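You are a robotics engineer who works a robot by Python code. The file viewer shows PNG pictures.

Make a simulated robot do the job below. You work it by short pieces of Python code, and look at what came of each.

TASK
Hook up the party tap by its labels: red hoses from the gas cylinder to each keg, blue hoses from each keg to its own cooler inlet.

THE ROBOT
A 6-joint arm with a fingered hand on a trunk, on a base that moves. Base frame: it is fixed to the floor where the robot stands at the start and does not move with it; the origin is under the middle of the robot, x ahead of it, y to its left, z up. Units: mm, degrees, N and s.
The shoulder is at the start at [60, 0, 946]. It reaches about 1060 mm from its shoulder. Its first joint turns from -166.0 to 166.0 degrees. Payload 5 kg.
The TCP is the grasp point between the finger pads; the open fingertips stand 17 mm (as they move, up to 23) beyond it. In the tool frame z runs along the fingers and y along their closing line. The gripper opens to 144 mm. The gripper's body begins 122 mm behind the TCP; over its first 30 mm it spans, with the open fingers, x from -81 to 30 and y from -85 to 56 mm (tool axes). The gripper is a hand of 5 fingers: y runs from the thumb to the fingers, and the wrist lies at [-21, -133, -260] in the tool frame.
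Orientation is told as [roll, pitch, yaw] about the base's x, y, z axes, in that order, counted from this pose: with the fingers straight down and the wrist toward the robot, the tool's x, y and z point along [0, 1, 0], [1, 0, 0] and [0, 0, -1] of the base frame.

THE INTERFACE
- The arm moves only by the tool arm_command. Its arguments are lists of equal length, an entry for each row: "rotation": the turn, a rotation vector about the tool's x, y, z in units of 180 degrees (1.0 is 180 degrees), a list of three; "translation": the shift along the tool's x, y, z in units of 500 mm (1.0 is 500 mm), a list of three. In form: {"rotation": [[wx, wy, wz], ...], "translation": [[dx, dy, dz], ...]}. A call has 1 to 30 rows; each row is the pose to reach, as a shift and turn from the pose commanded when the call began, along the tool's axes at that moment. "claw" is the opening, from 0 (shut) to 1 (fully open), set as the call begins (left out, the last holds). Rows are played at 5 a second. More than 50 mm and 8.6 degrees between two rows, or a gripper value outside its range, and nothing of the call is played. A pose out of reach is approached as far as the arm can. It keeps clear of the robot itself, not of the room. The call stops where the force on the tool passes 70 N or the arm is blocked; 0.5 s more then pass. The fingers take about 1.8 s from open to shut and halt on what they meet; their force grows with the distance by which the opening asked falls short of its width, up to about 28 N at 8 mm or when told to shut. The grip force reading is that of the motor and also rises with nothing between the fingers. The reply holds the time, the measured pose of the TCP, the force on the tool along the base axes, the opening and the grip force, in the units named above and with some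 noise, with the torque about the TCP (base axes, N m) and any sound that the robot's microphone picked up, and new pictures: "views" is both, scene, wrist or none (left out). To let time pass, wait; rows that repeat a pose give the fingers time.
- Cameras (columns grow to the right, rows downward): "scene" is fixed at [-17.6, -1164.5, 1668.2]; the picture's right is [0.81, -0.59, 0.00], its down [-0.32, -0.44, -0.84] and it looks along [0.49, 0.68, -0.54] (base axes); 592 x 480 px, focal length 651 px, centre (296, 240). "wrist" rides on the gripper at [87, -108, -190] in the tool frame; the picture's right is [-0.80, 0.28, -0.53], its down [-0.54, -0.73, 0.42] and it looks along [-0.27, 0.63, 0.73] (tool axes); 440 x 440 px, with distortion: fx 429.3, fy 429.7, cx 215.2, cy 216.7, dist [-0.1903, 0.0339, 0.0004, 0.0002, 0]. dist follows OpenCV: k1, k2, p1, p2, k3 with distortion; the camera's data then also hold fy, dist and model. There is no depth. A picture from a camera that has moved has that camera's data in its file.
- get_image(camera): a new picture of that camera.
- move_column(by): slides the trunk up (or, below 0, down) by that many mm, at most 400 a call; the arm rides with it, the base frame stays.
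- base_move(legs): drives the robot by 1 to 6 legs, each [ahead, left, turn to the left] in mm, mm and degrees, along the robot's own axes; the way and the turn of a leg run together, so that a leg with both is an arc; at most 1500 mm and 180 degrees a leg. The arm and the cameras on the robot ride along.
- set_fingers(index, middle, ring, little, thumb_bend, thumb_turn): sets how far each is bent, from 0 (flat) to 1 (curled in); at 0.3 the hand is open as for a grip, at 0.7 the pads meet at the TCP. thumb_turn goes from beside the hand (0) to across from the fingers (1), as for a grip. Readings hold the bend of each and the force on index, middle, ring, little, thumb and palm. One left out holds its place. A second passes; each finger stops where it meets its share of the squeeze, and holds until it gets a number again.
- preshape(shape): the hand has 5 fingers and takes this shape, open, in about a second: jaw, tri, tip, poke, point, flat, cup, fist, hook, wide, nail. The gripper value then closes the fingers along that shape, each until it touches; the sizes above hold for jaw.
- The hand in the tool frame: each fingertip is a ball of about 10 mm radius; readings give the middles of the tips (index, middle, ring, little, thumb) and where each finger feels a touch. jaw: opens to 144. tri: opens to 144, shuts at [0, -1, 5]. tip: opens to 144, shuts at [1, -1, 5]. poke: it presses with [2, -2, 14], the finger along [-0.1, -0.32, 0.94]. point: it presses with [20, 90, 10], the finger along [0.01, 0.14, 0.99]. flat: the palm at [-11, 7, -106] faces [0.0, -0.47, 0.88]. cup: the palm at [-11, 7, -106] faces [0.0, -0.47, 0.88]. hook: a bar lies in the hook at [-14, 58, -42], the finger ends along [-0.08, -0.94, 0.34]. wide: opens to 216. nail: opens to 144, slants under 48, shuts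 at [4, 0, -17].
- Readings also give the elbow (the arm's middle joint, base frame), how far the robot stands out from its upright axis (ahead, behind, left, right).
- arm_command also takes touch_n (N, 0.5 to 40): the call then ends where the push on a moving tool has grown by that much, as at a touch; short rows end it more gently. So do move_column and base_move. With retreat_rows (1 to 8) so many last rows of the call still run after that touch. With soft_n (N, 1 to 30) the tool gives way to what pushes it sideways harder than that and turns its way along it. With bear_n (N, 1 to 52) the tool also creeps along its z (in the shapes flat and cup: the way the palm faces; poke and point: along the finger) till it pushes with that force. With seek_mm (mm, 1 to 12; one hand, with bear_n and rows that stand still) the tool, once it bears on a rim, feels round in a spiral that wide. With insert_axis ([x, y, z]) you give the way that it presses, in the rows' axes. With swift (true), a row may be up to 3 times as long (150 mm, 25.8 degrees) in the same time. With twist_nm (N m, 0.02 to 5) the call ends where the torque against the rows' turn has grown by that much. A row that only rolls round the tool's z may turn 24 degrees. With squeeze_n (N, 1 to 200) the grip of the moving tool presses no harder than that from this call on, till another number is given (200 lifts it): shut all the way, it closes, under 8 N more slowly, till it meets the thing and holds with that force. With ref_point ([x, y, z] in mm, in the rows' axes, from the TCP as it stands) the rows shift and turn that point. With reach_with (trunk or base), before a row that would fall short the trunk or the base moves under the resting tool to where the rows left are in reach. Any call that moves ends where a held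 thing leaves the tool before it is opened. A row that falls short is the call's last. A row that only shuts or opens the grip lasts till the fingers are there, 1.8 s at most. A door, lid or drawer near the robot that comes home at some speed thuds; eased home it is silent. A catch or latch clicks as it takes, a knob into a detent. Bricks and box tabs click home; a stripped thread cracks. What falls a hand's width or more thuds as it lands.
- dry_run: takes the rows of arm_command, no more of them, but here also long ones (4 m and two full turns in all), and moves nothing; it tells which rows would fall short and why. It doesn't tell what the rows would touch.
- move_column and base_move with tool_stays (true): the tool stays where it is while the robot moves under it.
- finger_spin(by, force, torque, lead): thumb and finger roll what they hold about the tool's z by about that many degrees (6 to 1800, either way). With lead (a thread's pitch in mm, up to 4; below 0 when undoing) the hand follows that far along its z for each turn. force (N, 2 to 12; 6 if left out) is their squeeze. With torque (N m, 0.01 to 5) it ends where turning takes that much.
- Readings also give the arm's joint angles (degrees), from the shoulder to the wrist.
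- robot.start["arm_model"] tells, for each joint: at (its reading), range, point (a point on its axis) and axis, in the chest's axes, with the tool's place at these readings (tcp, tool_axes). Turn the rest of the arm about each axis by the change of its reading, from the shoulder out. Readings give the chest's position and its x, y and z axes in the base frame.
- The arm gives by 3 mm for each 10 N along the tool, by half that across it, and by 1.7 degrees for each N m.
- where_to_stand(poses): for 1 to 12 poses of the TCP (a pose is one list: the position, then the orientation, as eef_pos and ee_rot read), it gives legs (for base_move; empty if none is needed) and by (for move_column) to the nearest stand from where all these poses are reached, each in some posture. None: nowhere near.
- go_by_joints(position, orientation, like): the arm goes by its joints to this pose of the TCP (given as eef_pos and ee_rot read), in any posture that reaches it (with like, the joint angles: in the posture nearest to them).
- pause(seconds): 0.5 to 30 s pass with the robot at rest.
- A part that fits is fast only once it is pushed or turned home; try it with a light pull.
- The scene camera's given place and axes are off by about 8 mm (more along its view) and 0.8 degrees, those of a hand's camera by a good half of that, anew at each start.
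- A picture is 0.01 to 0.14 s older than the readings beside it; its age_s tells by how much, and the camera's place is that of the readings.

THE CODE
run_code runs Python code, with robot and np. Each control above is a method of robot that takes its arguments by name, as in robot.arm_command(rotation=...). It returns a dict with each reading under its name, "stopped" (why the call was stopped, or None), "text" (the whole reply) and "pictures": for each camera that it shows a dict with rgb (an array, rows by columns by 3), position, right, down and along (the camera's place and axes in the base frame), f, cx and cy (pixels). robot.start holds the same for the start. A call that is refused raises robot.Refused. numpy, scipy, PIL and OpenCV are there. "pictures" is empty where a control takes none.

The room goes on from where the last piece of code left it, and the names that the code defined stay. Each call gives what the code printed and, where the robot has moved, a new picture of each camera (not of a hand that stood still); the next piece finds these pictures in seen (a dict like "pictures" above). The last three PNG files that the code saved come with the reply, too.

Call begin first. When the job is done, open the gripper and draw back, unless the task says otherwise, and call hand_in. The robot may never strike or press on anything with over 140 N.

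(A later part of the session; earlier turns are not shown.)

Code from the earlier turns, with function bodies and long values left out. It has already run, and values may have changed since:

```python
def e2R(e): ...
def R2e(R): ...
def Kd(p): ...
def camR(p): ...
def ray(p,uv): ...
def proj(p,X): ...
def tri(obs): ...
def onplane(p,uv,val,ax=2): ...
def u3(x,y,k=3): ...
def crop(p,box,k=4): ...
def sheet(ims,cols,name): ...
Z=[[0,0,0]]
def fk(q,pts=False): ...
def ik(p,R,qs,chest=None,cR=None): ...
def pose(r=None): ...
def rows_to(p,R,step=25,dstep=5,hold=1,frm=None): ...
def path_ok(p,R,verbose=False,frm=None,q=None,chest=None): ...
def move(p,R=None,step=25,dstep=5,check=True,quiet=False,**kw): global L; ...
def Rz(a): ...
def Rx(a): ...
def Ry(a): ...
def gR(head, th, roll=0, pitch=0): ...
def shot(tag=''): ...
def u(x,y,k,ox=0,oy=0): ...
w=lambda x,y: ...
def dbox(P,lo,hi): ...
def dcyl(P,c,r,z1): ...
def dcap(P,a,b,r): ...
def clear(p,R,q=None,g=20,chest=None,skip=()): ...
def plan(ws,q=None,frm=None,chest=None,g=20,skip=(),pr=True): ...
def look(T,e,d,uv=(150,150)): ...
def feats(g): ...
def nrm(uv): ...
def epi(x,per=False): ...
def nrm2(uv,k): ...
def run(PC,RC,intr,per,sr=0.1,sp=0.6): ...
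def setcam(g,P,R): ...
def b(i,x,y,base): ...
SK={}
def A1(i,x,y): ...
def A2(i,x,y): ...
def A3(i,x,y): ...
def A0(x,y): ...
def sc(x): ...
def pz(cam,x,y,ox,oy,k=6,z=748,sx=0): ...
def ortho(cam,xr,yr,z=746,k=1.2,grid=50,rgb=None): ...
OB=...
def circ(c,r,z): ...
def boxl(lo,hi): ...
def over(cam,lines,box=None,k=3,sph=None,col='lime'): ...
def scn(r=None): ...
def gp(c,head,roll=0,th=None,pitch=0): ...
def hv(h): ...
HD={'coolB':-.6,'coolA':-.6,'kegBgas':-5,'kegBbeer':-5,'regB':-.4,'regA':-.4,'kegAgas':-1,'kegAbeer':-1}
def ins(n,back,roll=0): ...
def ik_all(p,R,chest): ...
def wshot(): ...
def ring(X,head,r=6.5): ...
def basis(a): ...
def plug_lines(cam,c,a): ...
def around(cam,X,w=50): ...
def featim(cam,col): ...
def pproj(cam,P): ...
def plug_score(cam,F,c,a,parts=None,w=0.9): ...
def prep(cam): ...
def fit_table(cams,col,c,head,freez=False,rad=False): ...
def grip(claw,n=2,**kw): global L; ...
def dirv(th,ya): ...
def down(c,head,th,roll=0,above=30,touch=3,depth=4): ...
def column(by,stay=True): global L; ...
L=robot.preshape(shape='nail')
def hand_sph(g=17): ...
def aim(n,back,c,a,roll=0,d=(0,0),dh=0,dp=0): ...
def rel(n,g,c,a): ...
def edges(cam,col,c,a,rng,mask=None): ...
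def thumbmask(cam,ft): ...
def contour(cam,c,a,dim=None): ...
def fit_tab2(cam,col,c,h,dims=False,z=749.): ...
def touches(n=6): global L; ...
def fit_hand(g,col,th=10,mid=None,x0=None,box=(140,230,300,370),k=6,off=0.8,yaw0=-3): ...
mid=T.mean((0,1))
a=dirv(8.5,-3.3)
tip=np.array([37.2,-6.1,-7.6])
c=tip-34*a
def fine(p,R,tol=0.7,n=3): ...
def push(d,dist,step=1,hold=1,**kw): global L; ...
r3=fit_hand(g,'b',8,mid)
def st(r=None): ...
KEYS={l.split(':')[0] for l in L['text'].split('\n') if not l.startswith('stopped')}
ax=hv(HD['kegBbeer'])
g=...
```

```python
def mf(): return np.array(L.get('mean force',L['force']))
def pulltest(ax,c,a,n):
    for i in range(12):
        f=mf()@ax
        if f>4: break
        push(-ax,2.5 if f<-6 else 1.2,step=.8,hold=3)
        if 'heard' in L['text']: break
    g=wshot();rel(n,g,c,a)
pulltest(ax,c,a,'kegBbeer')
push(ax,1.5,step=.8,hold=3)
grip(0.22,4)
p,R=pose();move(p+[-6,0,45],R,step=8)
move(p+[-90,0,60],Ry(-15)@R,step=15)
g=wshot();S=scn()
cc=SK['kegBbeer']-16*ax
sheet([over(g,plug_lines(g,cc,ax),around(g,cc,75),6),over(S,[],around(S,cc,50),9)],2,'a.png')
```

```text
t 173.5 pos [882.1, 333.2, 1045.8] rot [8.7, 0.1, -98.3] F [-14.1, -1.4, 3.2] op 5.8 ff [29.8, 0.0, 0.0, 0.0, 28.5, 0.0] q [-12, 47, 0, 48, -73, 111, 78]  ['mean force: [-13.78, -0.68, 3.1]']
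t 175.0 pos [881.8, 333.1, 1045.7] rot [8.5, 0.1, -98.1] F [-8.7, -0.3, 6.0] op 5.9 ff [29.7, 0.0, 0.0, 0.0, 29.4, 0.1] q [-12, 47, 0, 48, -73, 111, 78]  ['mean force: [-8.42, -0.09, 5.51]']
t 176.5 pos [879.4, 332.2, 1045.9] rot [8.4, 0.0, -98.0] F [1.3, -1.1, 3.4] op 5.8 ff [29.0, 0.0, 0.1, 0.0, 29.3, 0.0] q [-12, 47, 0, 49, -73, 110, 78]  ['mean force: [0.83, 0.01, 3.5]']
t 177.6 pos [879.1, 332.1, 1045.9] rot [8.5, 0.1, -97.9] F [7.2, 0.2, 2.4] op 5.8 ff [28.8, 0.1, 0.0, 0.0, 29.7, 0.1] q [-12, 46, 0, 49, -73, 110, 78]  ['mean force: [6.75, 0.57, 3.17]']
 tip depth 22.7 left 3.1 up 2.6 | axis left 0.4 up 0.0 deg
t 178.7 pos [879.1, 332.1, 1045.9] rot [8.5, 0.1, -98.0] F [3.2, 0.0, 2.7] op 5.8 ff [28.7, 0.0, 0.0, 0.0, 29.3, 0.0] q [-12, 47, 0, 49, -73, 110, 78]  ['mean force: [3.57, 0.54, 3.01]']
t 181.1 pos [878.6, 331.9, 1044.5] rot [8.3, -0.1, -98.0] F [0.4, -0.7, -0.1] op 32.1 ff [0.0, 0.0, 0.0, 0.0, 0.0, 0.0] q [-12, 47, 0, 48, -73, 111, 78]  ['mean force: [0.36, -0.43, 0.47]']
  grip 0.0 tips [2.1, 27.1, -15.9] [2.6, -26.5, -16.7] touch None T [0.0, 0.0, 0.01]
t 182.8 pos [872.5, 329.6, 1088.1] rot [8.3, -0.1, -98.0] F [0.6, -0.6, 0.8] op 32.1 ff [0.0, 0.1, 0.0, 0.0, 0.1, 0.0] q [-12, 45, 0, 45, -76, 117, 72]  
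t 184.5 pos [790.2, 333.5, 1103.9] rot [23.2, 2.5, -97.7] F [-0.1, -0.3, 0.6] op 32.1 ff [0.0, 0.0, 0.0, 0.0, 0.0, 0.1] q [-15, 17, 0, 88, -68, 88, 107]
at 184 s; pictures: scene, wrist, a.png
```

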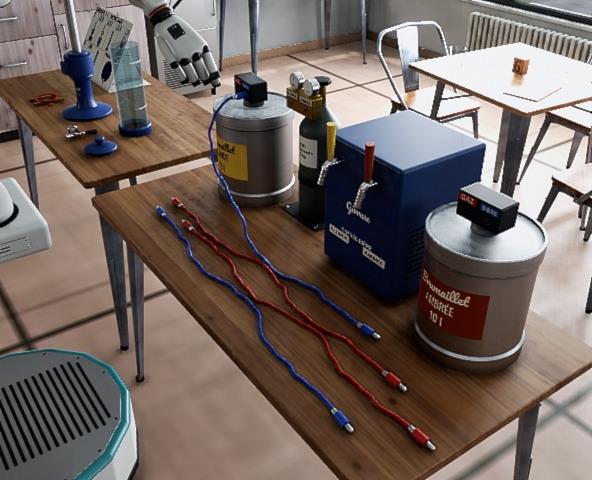

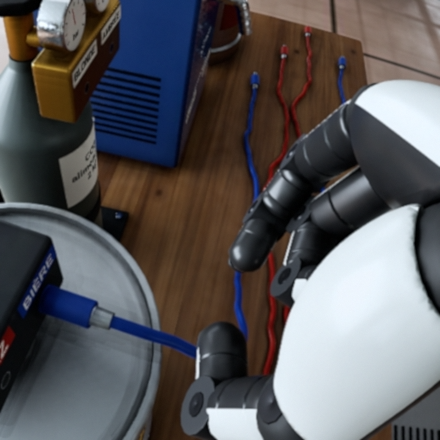

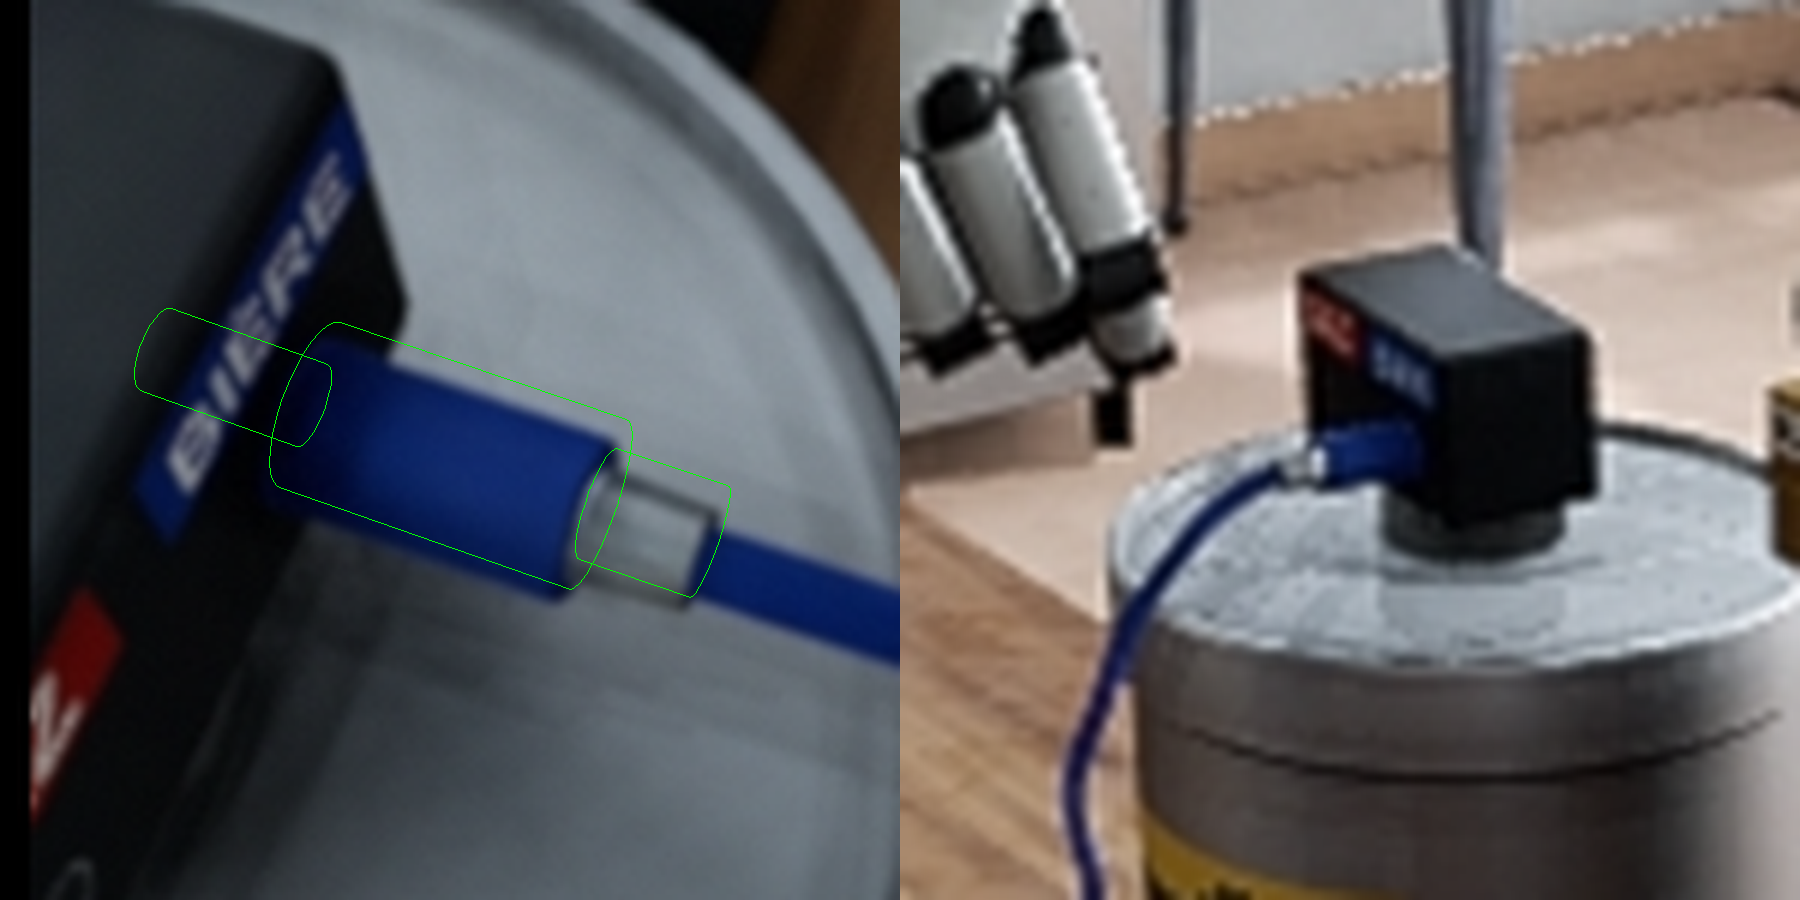

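```python
GPN=np.array([3.7,-1.5,-14.5]);GPT=np.array([-0.5,-1.0,10.]);GP=GPT
ws=[gp((680,380,1130),30,th=15),gp((630,370,1110),90,th=15)]
plan(ws,g=28)
for w_ in ws: move(*w_,step=30,dstep=6)
column(-270,False)
L=robot.preshape(shape='tip');grip(0.22,4)
G=wshot()
x=fit_tab2(G,'r',np.array([683,401.]),91.);print(x)
S=scn()
over(G,plug_lines(G,np.r_[x[0][:2],749],hv(x[0][2])),around(G,(683,401,749),75),6).save('a.png')
ortho(S,(400,1050),(-820,620),k=1.3).save('b.png')
```

```text
[ 678.68  378.08 1139.79] [ 15.   0. -60.] err 0.0 jump 6 m5 70 [-17.  -8.   0. 111. -58.  70.  77.] (np.float64(104.9), 'kegB', 0)
[ 631.    367.89 1119.79] [15.  0. -0.] err 0.0 jump 16 m5 42 [  9. -16.   0. 121.  14.  49. -32.] (np.float64(163.0), 'kegB', 1)
t 187.1 pos [676.9, 379.2, 1139.3] rot [14.9, -0.3, -60.3] F [-0.7, 0.1, 0.7] op 32.1 ff [0.1, 0.0, 0.0, 0.1, 0.0, 0.0] q [-18, -8, 0, 112, -59, 70, 78]  
t 189.8 pos [631.4, 369.0, 1121.0] rot [15.0, -0.2, 0.1] F [-0.3, 0.2, 0.3] op 32.1 ff [0.0, 0.0, 0.0, 0.1, 0.0, 0.0] q [9, -16, 0, 121, 14, 49, -32]  
t 193.7 pos [631.1, 367.8, 850.9] rot [15.0, -0.2, 0.0] F [0.2, 0.7, 0.0] op 32.1 ff [0.0, 0.1, 0.0, 0.1, 0.1, 0.0] q [9, -16, 0, 121, 14, 49, -32]  
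  chest [94.7, 334.2, 818.2]
t 197.6 pos [631.2, 367.9, 850.7] rot [15.0, -0.2, 0.0] F [0.7, 0.1, -0.7] op 32.7 ff [0.0, 0.1, 0.0, 0.0, 0.1, 0.0] q [9, -16, 0, 121, 14, 49, -32]  ['mean force: [0.08, 0.08, 0.06]']
  grip 0.0 tips [0.0, 24.6, 5.4] [0.7, -26.8, 4.3] touch None T [-0.05, -0.04, 0.01]
(array([683.34, 400.52,  90.74]), array([ 8.95,  4.5 ,  5.8 , 15.9 , 33.9 ]), 72)
at 198 s; pictures: scene, wrist, a.png, b.png
```

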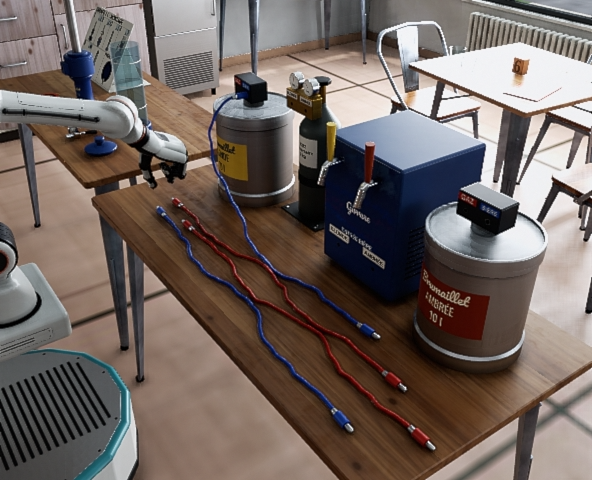

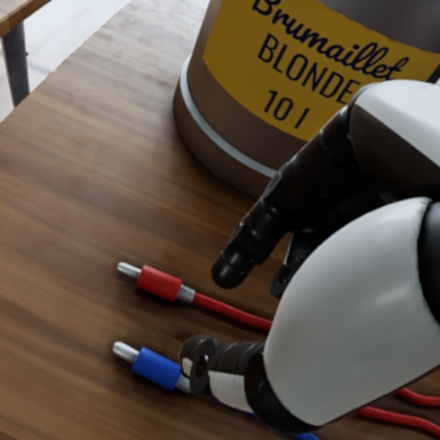

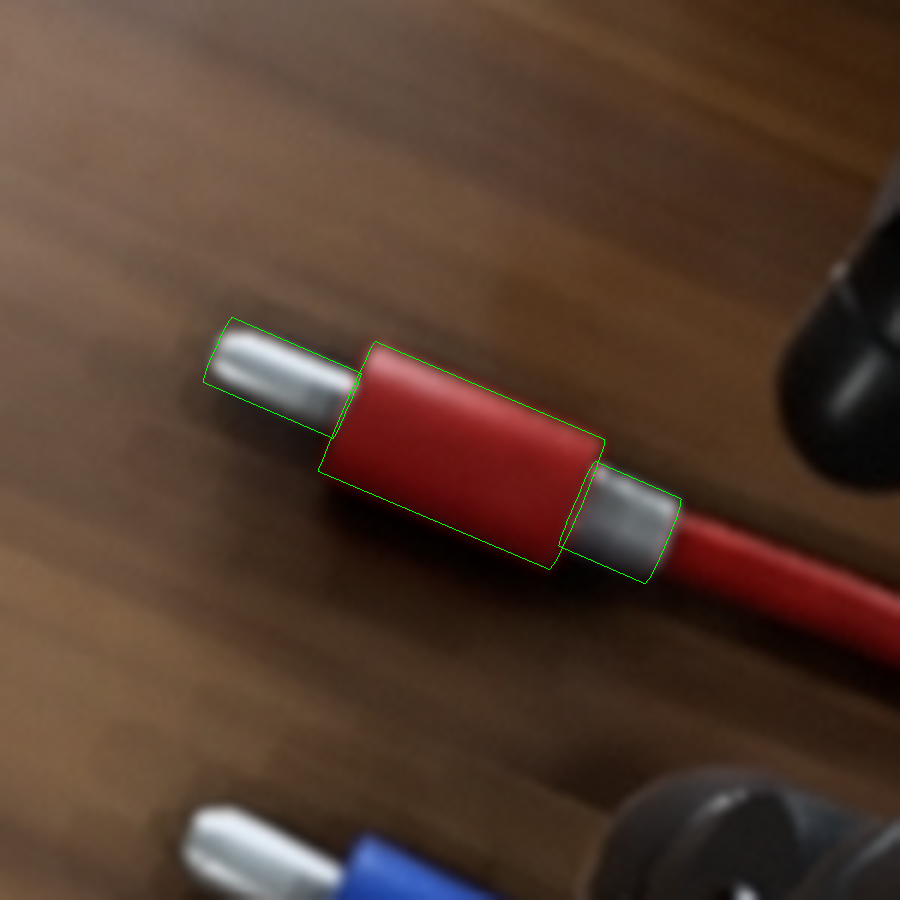

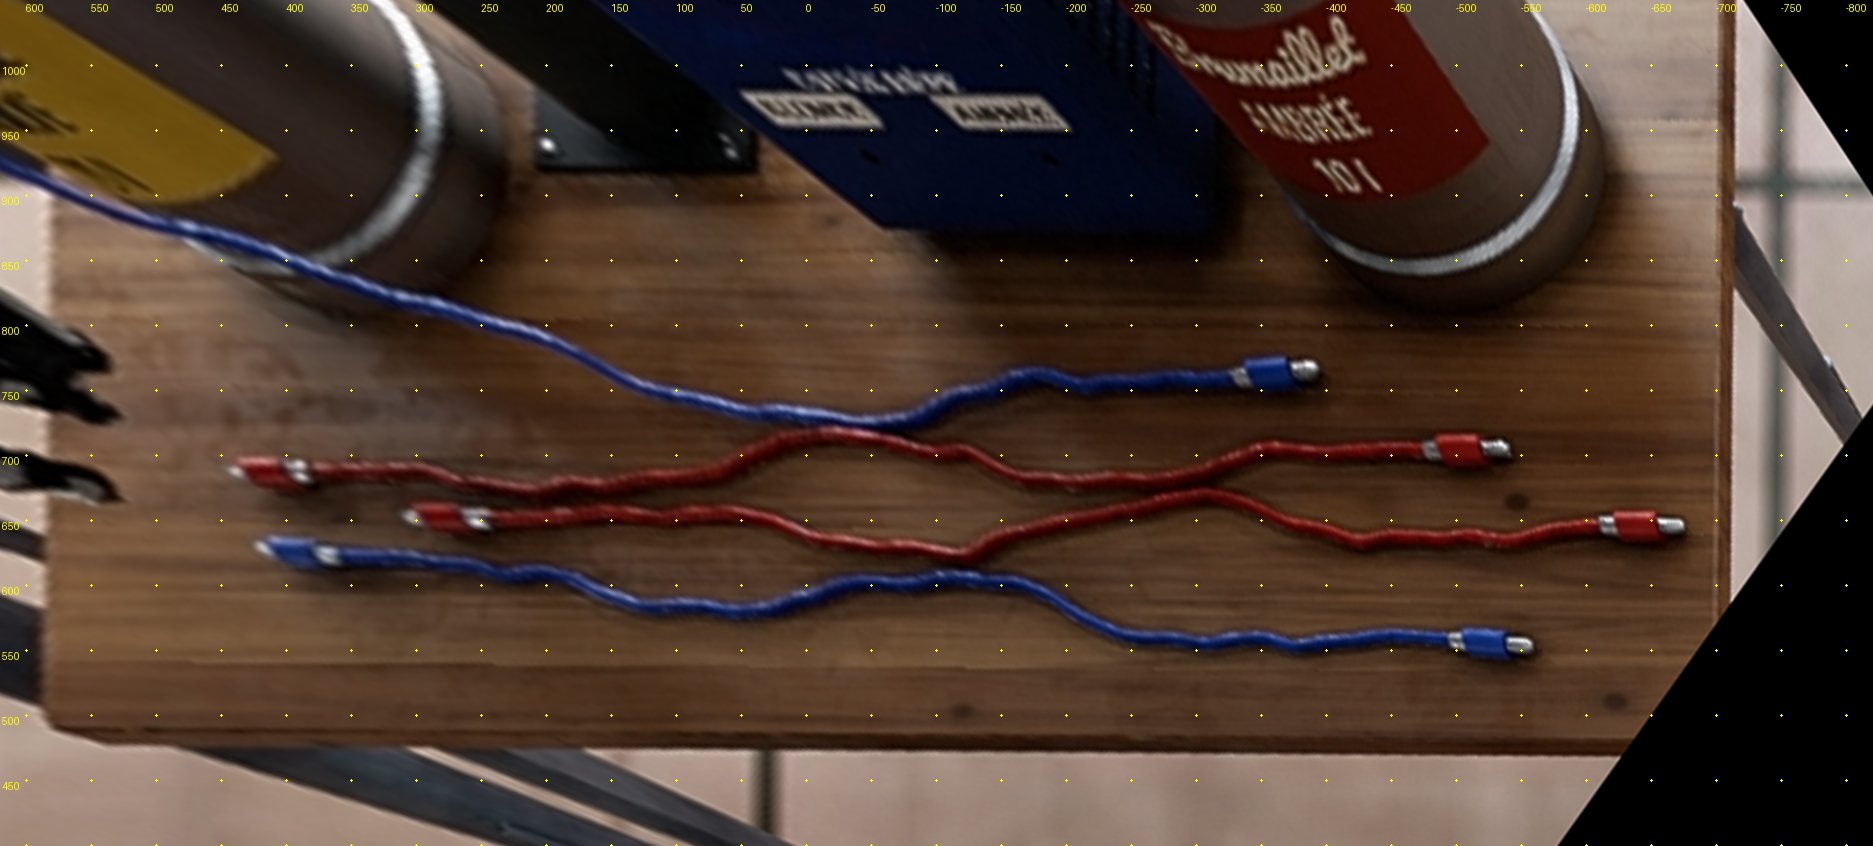

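```python
PZ=749.
def down(c,head,th,roll=0,above=30,touch=3,depth=4):
    c=np.array(c,float)
    move(*gp(c+[0,0,above],head,roll,th),quiet=True)
    move(*gp(c+[0,0,16],head,roll,th),step=8,touch_n=5,quiet=True)
    if not L['stopped']:
        move(*gp(c+[0,0,7],head,roll,th),step=4,touch_n=4,quiet=True)
    if not L['stopped']: move(*gp(c-[0,0,depth],head,roll,th),step=1.2,touch_n=touch)
    p,R=pose();t=L.get('touch')
    print(' tips z',[float(round((p+R@np.array(L['fingertips'][i]))[2],1)) for i in(0,4)],'touch',t,[np.round(p+R@np.array(k),1) for k in (t or []) if k is not None])
c=np.r_[x[0][:2],PZ];h=x[0][2]
down(c,h,10)
grip(0,6,squeeze_n=10)
p,R=pose();move(p+[0,0,2],R,step=3,quiet=True)
move(p+[37,50,2],Rz(-3)@R,step=10)
p,R=pose();cw=p+R@GPT
grip(0.22,3)
move(p+[-50,-30,65],R)
L=robot.preshape(shape='nail');grip(0.23,6)
G=wshot();x=fit_tab2(G,'r',cw,88.);print(x)
c=np.r_[x[0][:2],PZ];h=x[0][2];GP=GPN
print(clear(*gp(c,h,0,25),g=28)[:3]);plan([gp(c+[0,0,30],h,0,25),gp(c,h,0,25)],g=28)
over(G,plug_lines(G,c,hv(h)),around(G,c,75),6).save('a.png')
```

```text
t 203.9 pos [684.4, 398.5, 758.1] rot [10.1, 0.1, 1.0] F [0.6, 0.5, 0.7] op 33.0 ff [0.0, 0.0, 0.0, 0.1, 0.2, 0.0] q [0, -3, 0, 122, 13, 30, -22] STOP: stopped in row 10: the force on the tool changed by as much as was ask 
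 tips z [752.7, 754.0] touch None []
t 206.4 pos [683.9, 398.4, 757.8] rot [10.1, 0.1, 1.0] F [-0.5, 0.8, 2.6] op 12.8 ff [8.2, 0.0, 0.1, 0.0, 8.8, 0.0] q [0, -3, 0, 122, 13, 30, -22]  ['mean force: [-0.08, -0.24, 0.76]']
  grip 9.9 tips [0.9, 15.1, 4.4] [-0.2, -17.9, 3.4] touch [[1.4, 8.0, 7.7], None, None, None, [0.2, -9.2, 6.9]] T [-0.01, 0.01, -0.03]
t 208.9 pos [720.7, 449.5, 758.2] rot [10.0, 0.2, -1.9] F [-0.4, 0.1, 0.3] op 12.7 ff [7.6, 0.0, 0.0, 0.1, 7.9, 0.1] q [-7, 2, 0, 116, -1, 28, 0]  
t 210.9 pos [720.4, 449.3, 758.2] rot [10.1, 0.1, -1.8] F [-0.7, 0.6, -0.1] op 32.3 ff [0.0, 0.0, 0.0, 0.1, 0.0, 0.0] q [-7, 2, 0, 116, 0, 28, 0]  ['mean force: [0.12, 0.17, 0.08]']
  grip 0.0 tips [0.4, 26.1, 5.9] [0.1, -26.9, 3.5] touch None T [-0.01, 0.0, 0.01]
t 212.3 pos [670.7, 419.3, 822.8] rot [9.8, 0.1, -2.0] F [0.8, -0.4, 0.0] op 32.3 ff [0.0, 0.0, 0.1, 0.0, 0.0, 0.0] q [-4, -9, 0, 118, -2, 39, -6]  
t 215.7 pos [670.8, 419.4, 822.9] rot [9.8, 0.2, -2.0] F [0.3, 0.4, 0.5] op 33.5 ff [0.1, 0.0, 0.0, 0.0, 0.0, 0.0] q [-4, -9, 0, 118, -2, 39, -6]  ['mean force: [-0.21, -0.08, 0.08]']
  grip 0.0 tips [2.6, 26.3, -15.6] [2.9, -29.1, -17.6] touch None T [-0.02, 0.01, 0.0]
(array([717.94, 451.95,  89.51]), array([ 8.95,  4.5 ,  5.8 , 15.9 , 33.9 ]), 66)
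[(np.float64(-1.0), 'table', 5), (np.float64(25.7), 'kegB', 16), (np.float64(224.2), 'cplB', 19)]
[719.47 454.71 764.29] [25.  0. -0.] err 0.0 jump 15 m5 32 [  1.   3.   0. 118.  40.  32. -37.] (np.float64(25.7), 'kegB', 16)
[719.47 454.71 734.29] [25.  0. -0.] err 0.0 jump 8 m5 29 [  1.   6.   0. 120.  47.  29. -44.] (np.float64(-1.0), 'table', 5)
at 216 s; pictures: scene, wrist, a.png
```

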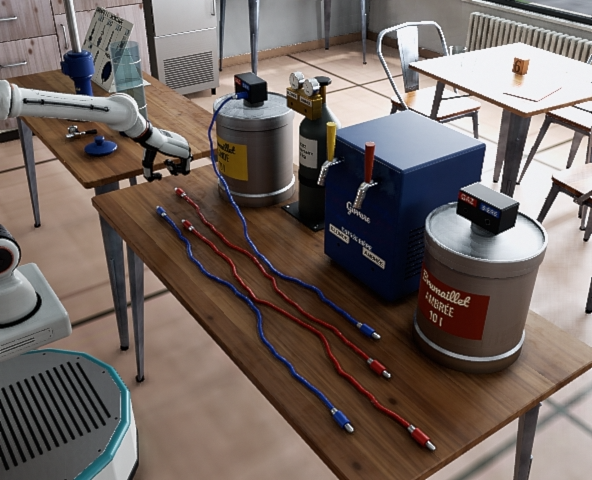

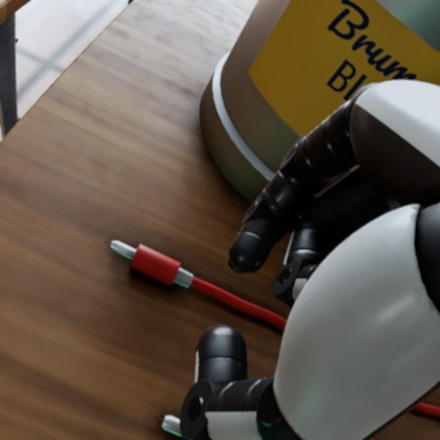

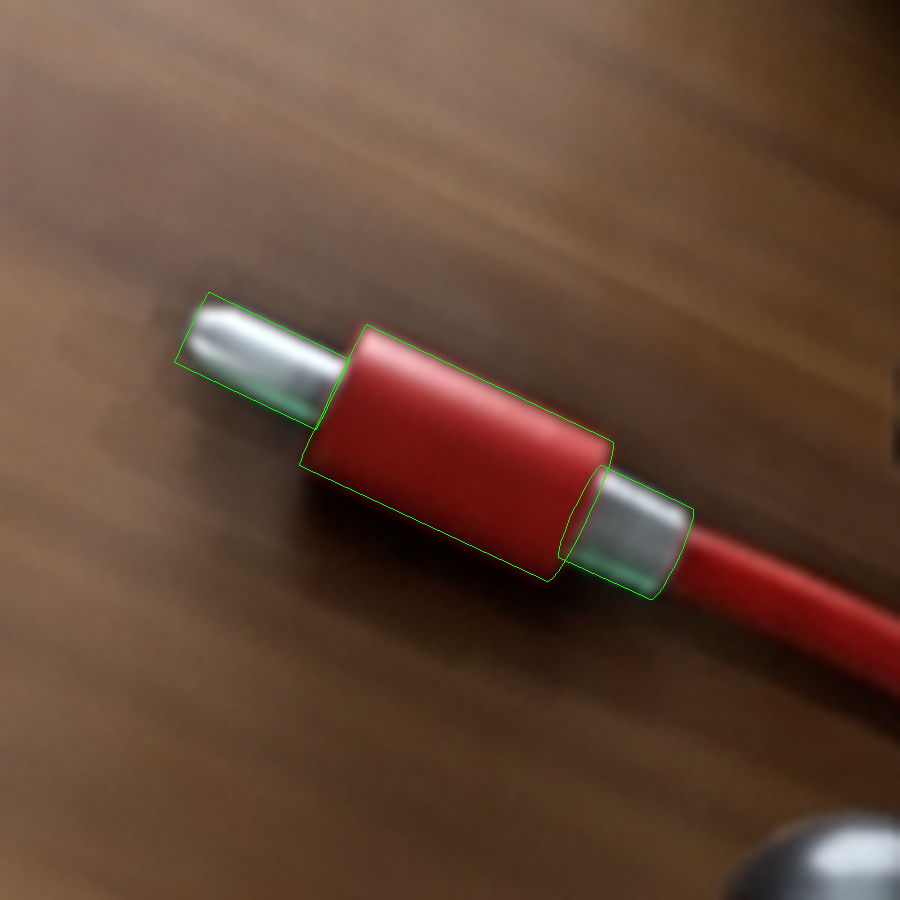

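```python
down(c-3*hv(h),h-2,25,depth=5)
g=wshot();S=scn()
sheet([over(g,plug_lines(g,c,hv(h)),(140,230,300,370),6),over(S,[],around(S,c+[0,-30,40],45),9)],2,'a.png')
```

```text
t 221.7 pos [719.4, 450.7, 735.4] rot [24.7, -0.3, -2.7] F [-0.5, -0.2, -0.5] op 33.6 ff [0.2, 0.0, 0.1, 0.0, 0.1, 0.0] q [0, 5, 0, 120, 46, 27, -40] STOP: stopped in row 11: the force on the tool changed by as much as was ask 
 tips z [751.3, 753.6] touch None []
at 222 s; pictures: scene, wrist, a.png
```

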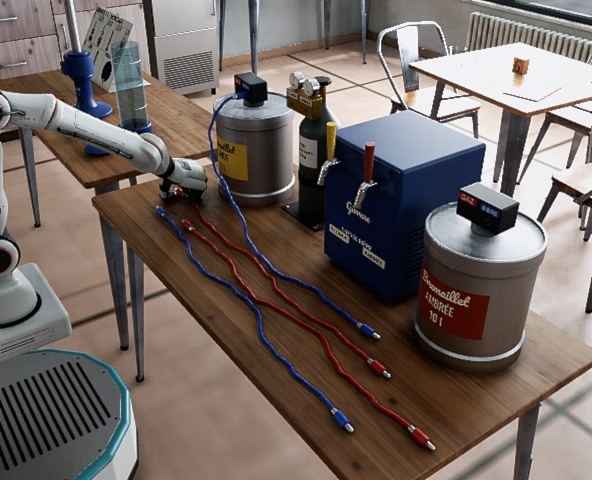

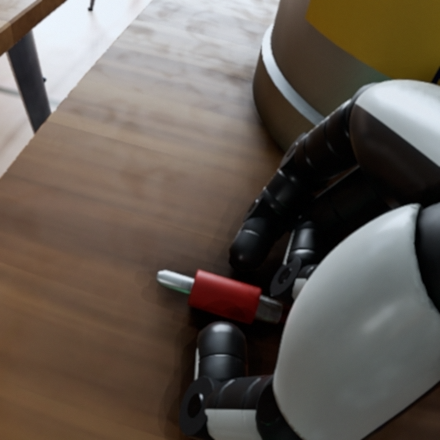

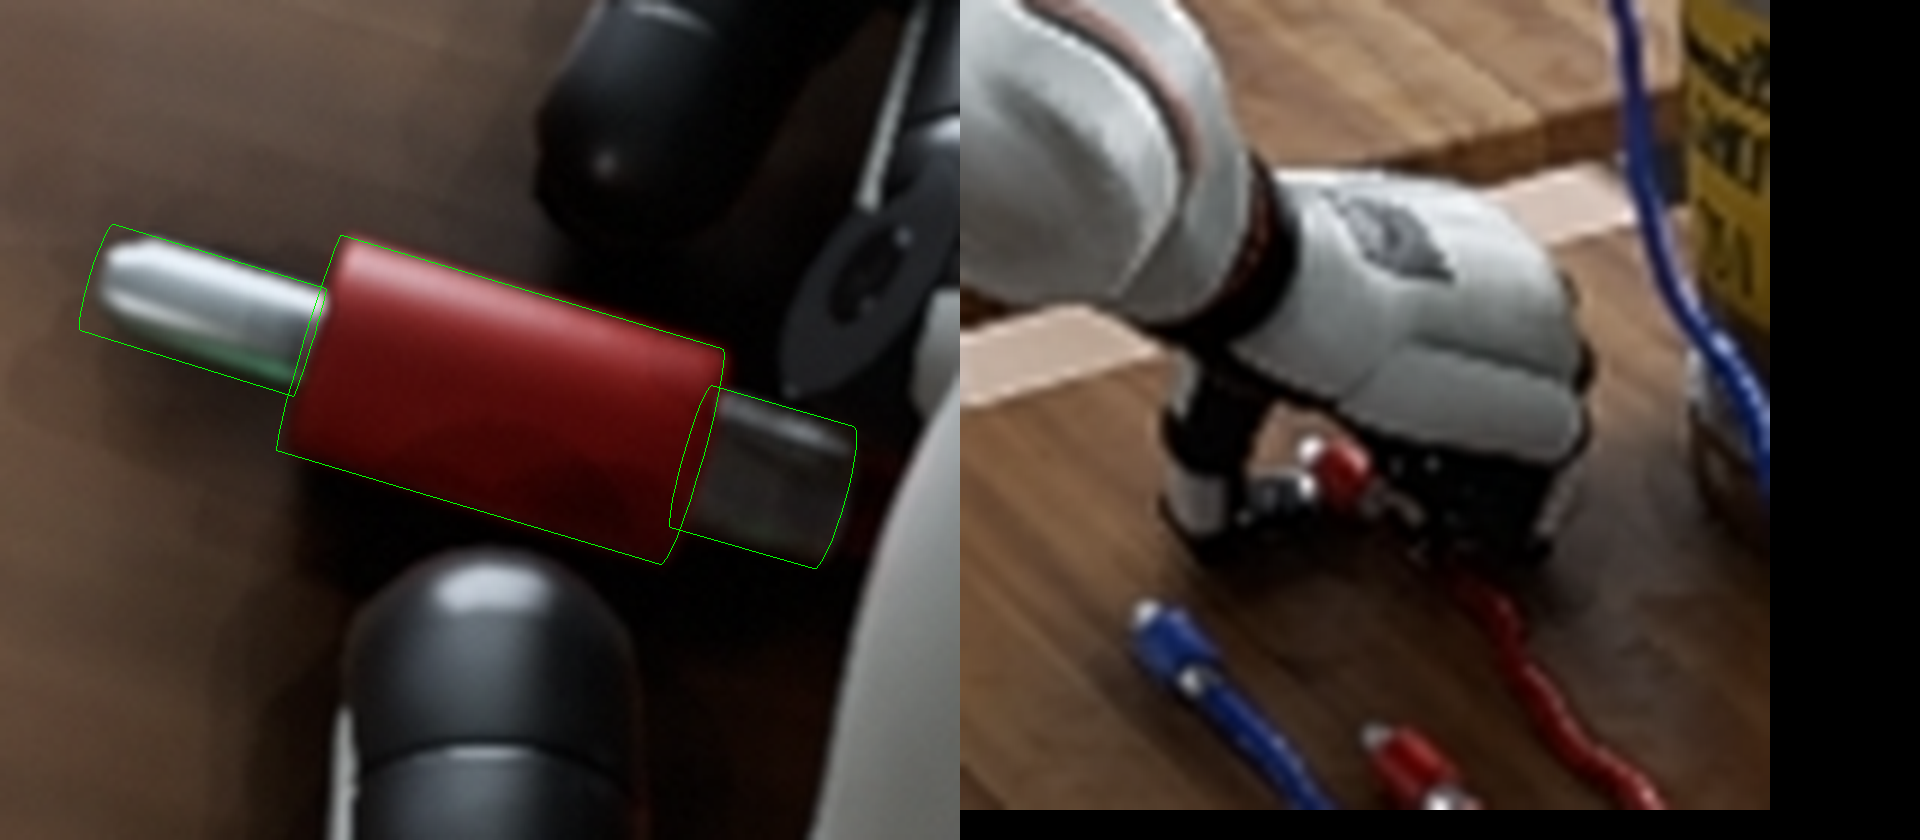

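```python
push([0,0,-1],1.5,step=.75,hold=3);print(L.get('touch'))
grip(0,6,squeeze_n=6)
grip(0,8,squeeze_n=200)
T,F=touches(4);mid=T.mean((0,1));print(T.mean(0),F.mean(0))
g0=wshot();r=fit_hand(g0,'r',25,mid);print(' plug world',g0['tcp'][0]+g0['tcp'][1]@r[0],g0['tcp'][1]@r[1])
p,R=pose();move(p+[0,0,30],R,step=6);print(L.get('touch'))
r2=fit_hand(wshot(),'r',22);sheet([r[3],r2[3]],2,'a.png')
```

```text
t 223.0 pos [719.2, 451.0, 735.1] rot [24.7, -0.3, -2.7] F [0.6, 0.3, 3.6] op 33.1 ff [2.4, 0.0, 0.1, 0.0, 1.8, 0.0] q [0, 5, 0, 121, 46, 27, -40]  ['mean force: [0.46, -1.0, 3.58]']
[[-4.2, 20.2, -7.3], None, None, None, [-2.5, -24.2, -6.3]]
t 224.7 pos [719.6, 452.5, 733.8] rot [24.7, -0.2, -2.7] F [-1.6, 0.8, 4.6] op 12.1 ff [4.6, 0.0, 0.0, 0.0, 7.8, 0.0] q [0, 5, 0, 121, 46, 27, -40]  ['mean force: [-0.37, -0.04, 3.4]']
  grip 6.1 tips [5.2, 13.6, -16.2] [4.5, -20.4, -17.8] touch [[3.9, 5.5, -16.2], None, None, None, [0.7, -13.8, -12.9]] T [-0.03, 0.05, 0.03]
t 226.5 pos [720.0, 452.2, 733.9] rot [24.7, -0.2, -2.7] F [0.3, -0.7, 4.9] op 10.0 ff [27.3, 0.0, 0.1, 0.0, 31.1, 0.1] q [0, 5, 0, 121, 46, 27, -40]  ['mean force: [-0.38, 0.32, 3.7]']
  grip 28.3 tips [5.2, 11.5, -17.6] [3.3, -18.9, -17.6] touch [[3.6, 5.7, -17.5], None, None, None, [2.9, -11.9, -16.1]] T [0.0, 0.07, -0.03]
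[[  5.55   5.82 -16.83]
 [  3.7  -12.05 -15.43]] [[  6.93  11.65 -17.12]
 [  3.65 -18.95 -17.53]]
inhand x [  4.59   0.08   0.87  17.18 -16.67  -0.02  -0.52  -0.15  -0.19  -0.11] sd [1.5  0.73] tip [ 39.69 -14.1   -4.37] score 49.9
 plug world [715.17 454.16 750.19] [-0.24  0.96  0.12]
t 230.5 pos [719.9, 451.1, 763.7] rot [24.7, -0.3, -2.2] F [-0.1, -0.2, -0.4] op 9.0 ff [10.8, 0.0, 0.1, 0.1, 10.6, 0.0] q [0, 2, 0, 119, 39, 30, -35]  
[[3.9, 6.9, -14.3], None, None, None, [5.1, -10.5, -15.5]]
inhand x [ 3.14 -0.75  1.76 20.53  2.35  0.2  -0.71 -0.16 -0.18 -0.1 ] sd [1.73 0.99] tip [38.63 -1.03 -0.24] score 48.0
at 231 s; pictures: scene, wrist, a.png
```

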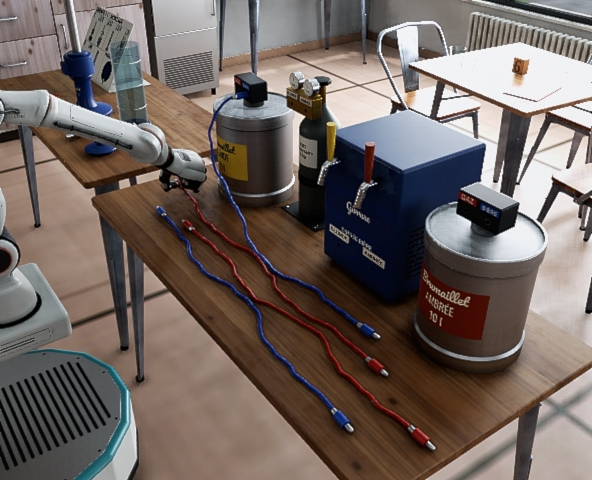

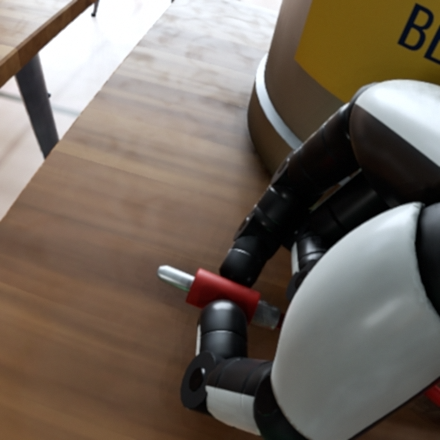

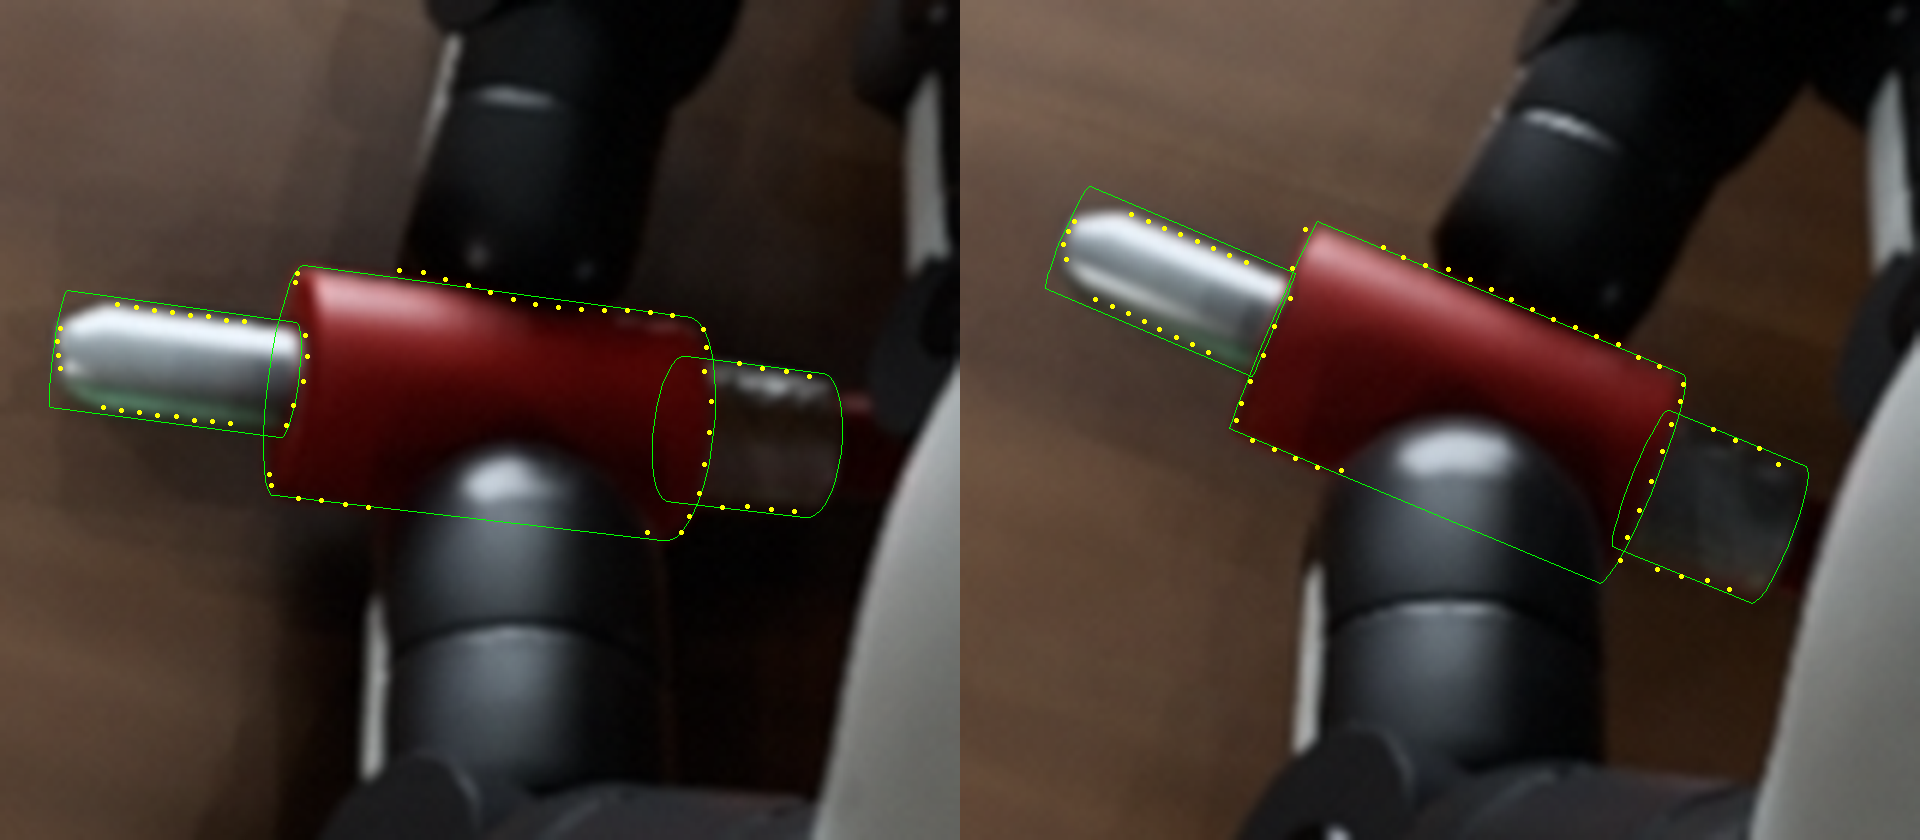

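```python
DIMS={'b':np.array([8.95,4.7,5.8,15.9,33.9]),'r':np.array([9.05,3.85,5.7,15.75,33.8])}
DIM=DIMS['r'];PARTS=[(16,34,4),(-16,16,9),(-28,-16,5.9)]
OB['plugBb']=lambda P:np.minimum(dcap(P,SK['kegBbeer'],SK['kegBbeer']-32*hv(-5),9),dcap(P,SK['kegBbeer']-32*hv(-5),(800,335,1040),6))
grip(0,2,squeeze_n=16)
c,a=r2[:2]
ws=[gp((710,440,850),75,th=22),gp((705,420,930),50,th=22)]
plan(ws,g=17)
for w_ in ws:
    move(*w_,step=12,dstep=3);print(L.get('touch'))
    assert not L['stopped']
r1=fit_hand(wshot(),'r',20)
column(150,False)
ws=[gp((725,400,1075),15,-10,th=20),aim('kegBgas',60,*r1[:2],roll=-18)]
plan(ws+[aim('kegBgas',-18,*r1[:2],roll=-18)],g=17)
move(*ws[0],step=12,dstep=3)
column(110)
r2=fit_hand(wshot(),'r',20)
plan([aim('kegBgas',60,*r2[:2],roll=-18),aim('kegBgas',-18,*r2[:2],roll=-18)],g=17)
sheet([r1[3],r2[3]],2,'a.png')
```

```text
t 231.4 pos [719.9, 451.1, 763.6] rot [24.7, -0.3, -2.2] F [0.6, 0.0, -0.6] op 9.7 ff [8.2, 0.0, 0.0, 0.0, 8.3, 0.0] q [0, 2, 0, 119, 39, 30, -35]  ['mean force: [-0.28, 0.07, -0.32]']
  grip 7.3 tips [4.1, 14.4, -14.7] [5.6, -19.7, -17.6] touch [[3.8, 7.0, -14.0], None, None, None, [4.0, -10.4, -16.0]] T [0.01, 0.03, 0.0]
[711.97 441.54 835.17] [ 22.   0. -15.] err 0.0 jump 16 m5 29 [ -4.  -6.   0. 117.   2.  33.  11.] (np.float64(34.1), 'kegB', 17)
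[707.44 420.57 915.17] [ 22.   0. -40.] err 0.0 jump 16 m5 35 [-13. -11.   0. 110. -38.  52.  58.] (np.float64(44.0), 'kegB', 3)
t 233.5 pos [711.9, 441.6, 831.9] rot [22.2, -0.2, -15.3] F [0.8, 0.0, -0.3] op 9.7 ff [8.3, 0.0, 0.0, 0.0, 8.2, 0.1] q [-4, -6, 0, 117, 2, 32, 11]  
[[3.8, 6.5, -15.0], None, None, None, [4.1, -11.6, -15.8]]
t 235.9 pos [707.1, 419.5, 917.6] rot [21.9, -0.1, -39.5] F [-0.8, 0.5, 0.6] op 9.2 ff [9.6, 0.1, 0.0, 0.0, 9.7, 0.1] q [-12, -11, 0, 109, -38, 52, 57]  
[[3.6, 6.5, -14.9], None, None, None, [2.6, -10.9, -16.0]]
inhand x [ 3.83 -1.72  1.48 17.91 -3.6  -0.12  0.09 -0.07 -0.12  0.13] sd [1.24 0.69] tip [38.58 -6.3  -2.43] score 56.0
t 238.3 pos [706.5, 420.9, 1067.0] rot [21.9, 0.0, -40.0] F [0.4, -0.4, 0.1] op 9.3 ff [7.6, 0.0, 0.1, 0.0, 7.6, 0.0] q [-13, -11, 0, 109, -38, 53, 57]  
  chest [95.5, 334.3, 965.1]
[ 727.48  396.46 1060.6 ] [ 20. -10. -75.] err 0.0 jump 10 m5 57 [-26.   3.   0.  99. -78.  89.  92.] (np.float64(72.3), 'plugBb', 1)
[ 800.25  386.6  1043.46] [ 19. -18. -99.] err 0.0 jump 10 m5 96 [-25.  32.   0.  66. -98. 123.  84.] (np.float64(23.2), 'kegB', 5)
[ 877.96  379.8  1043.46] [ 19. -18. -99.] err 0.0 jump 12 m5 124 [ -22.   49.    0.   38. -103.  128.   70.] (np.float64(4.7), 'cplB', 4)
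t 241.7 pos [728.6, 396.4, 1061.1] rot [19.8, -9.8, -74.6] F [0.8, -0.6, -0.1] op 9.2 ff [7.2, 0.0, 0.0, 0.1, 7.3, 0.0] q [-26, 3, 0, 98, -78, 88, 92]  
t 244.0 pos [728.9, 397.2, 1060.5] rot [19.9, -9.8, -74.6] F [-0.5, -0.1, 0.0] op 8.7 ff [6.6, 0.0, 0.0, 0.0, 6.8, 0.1] q [-25, 7, 0, 110, -78, 77, 109]  
  chest [95.4, 335.2, 1076.5]
inhand x [ 3.58 -1.66  1.86 15.03 -2.38 -0.16 -0.33 -0.17 -0.06 -0.01] sd [1.2  0.68] tip [39.03 -5.52 -3.22] score 53.1
[ 799.52  387.   1044.34] [ 16. -18. -98.] err 0.0 jump 11 m5 85 [-25.  36.   0.  74. -90. 113.  97.] (np.float64(24.5), 'kegB', 5)
[ 877.22  380.21 1044.34] [ 16. -18. -98.] err 0.0 jump 9 m5 114 [-22.  50.   0.  51. -94. 117.  85.] (np.float64(4.9), 'cplB', 4)
at 244 s; pictures: scene, wrist, a.png
```

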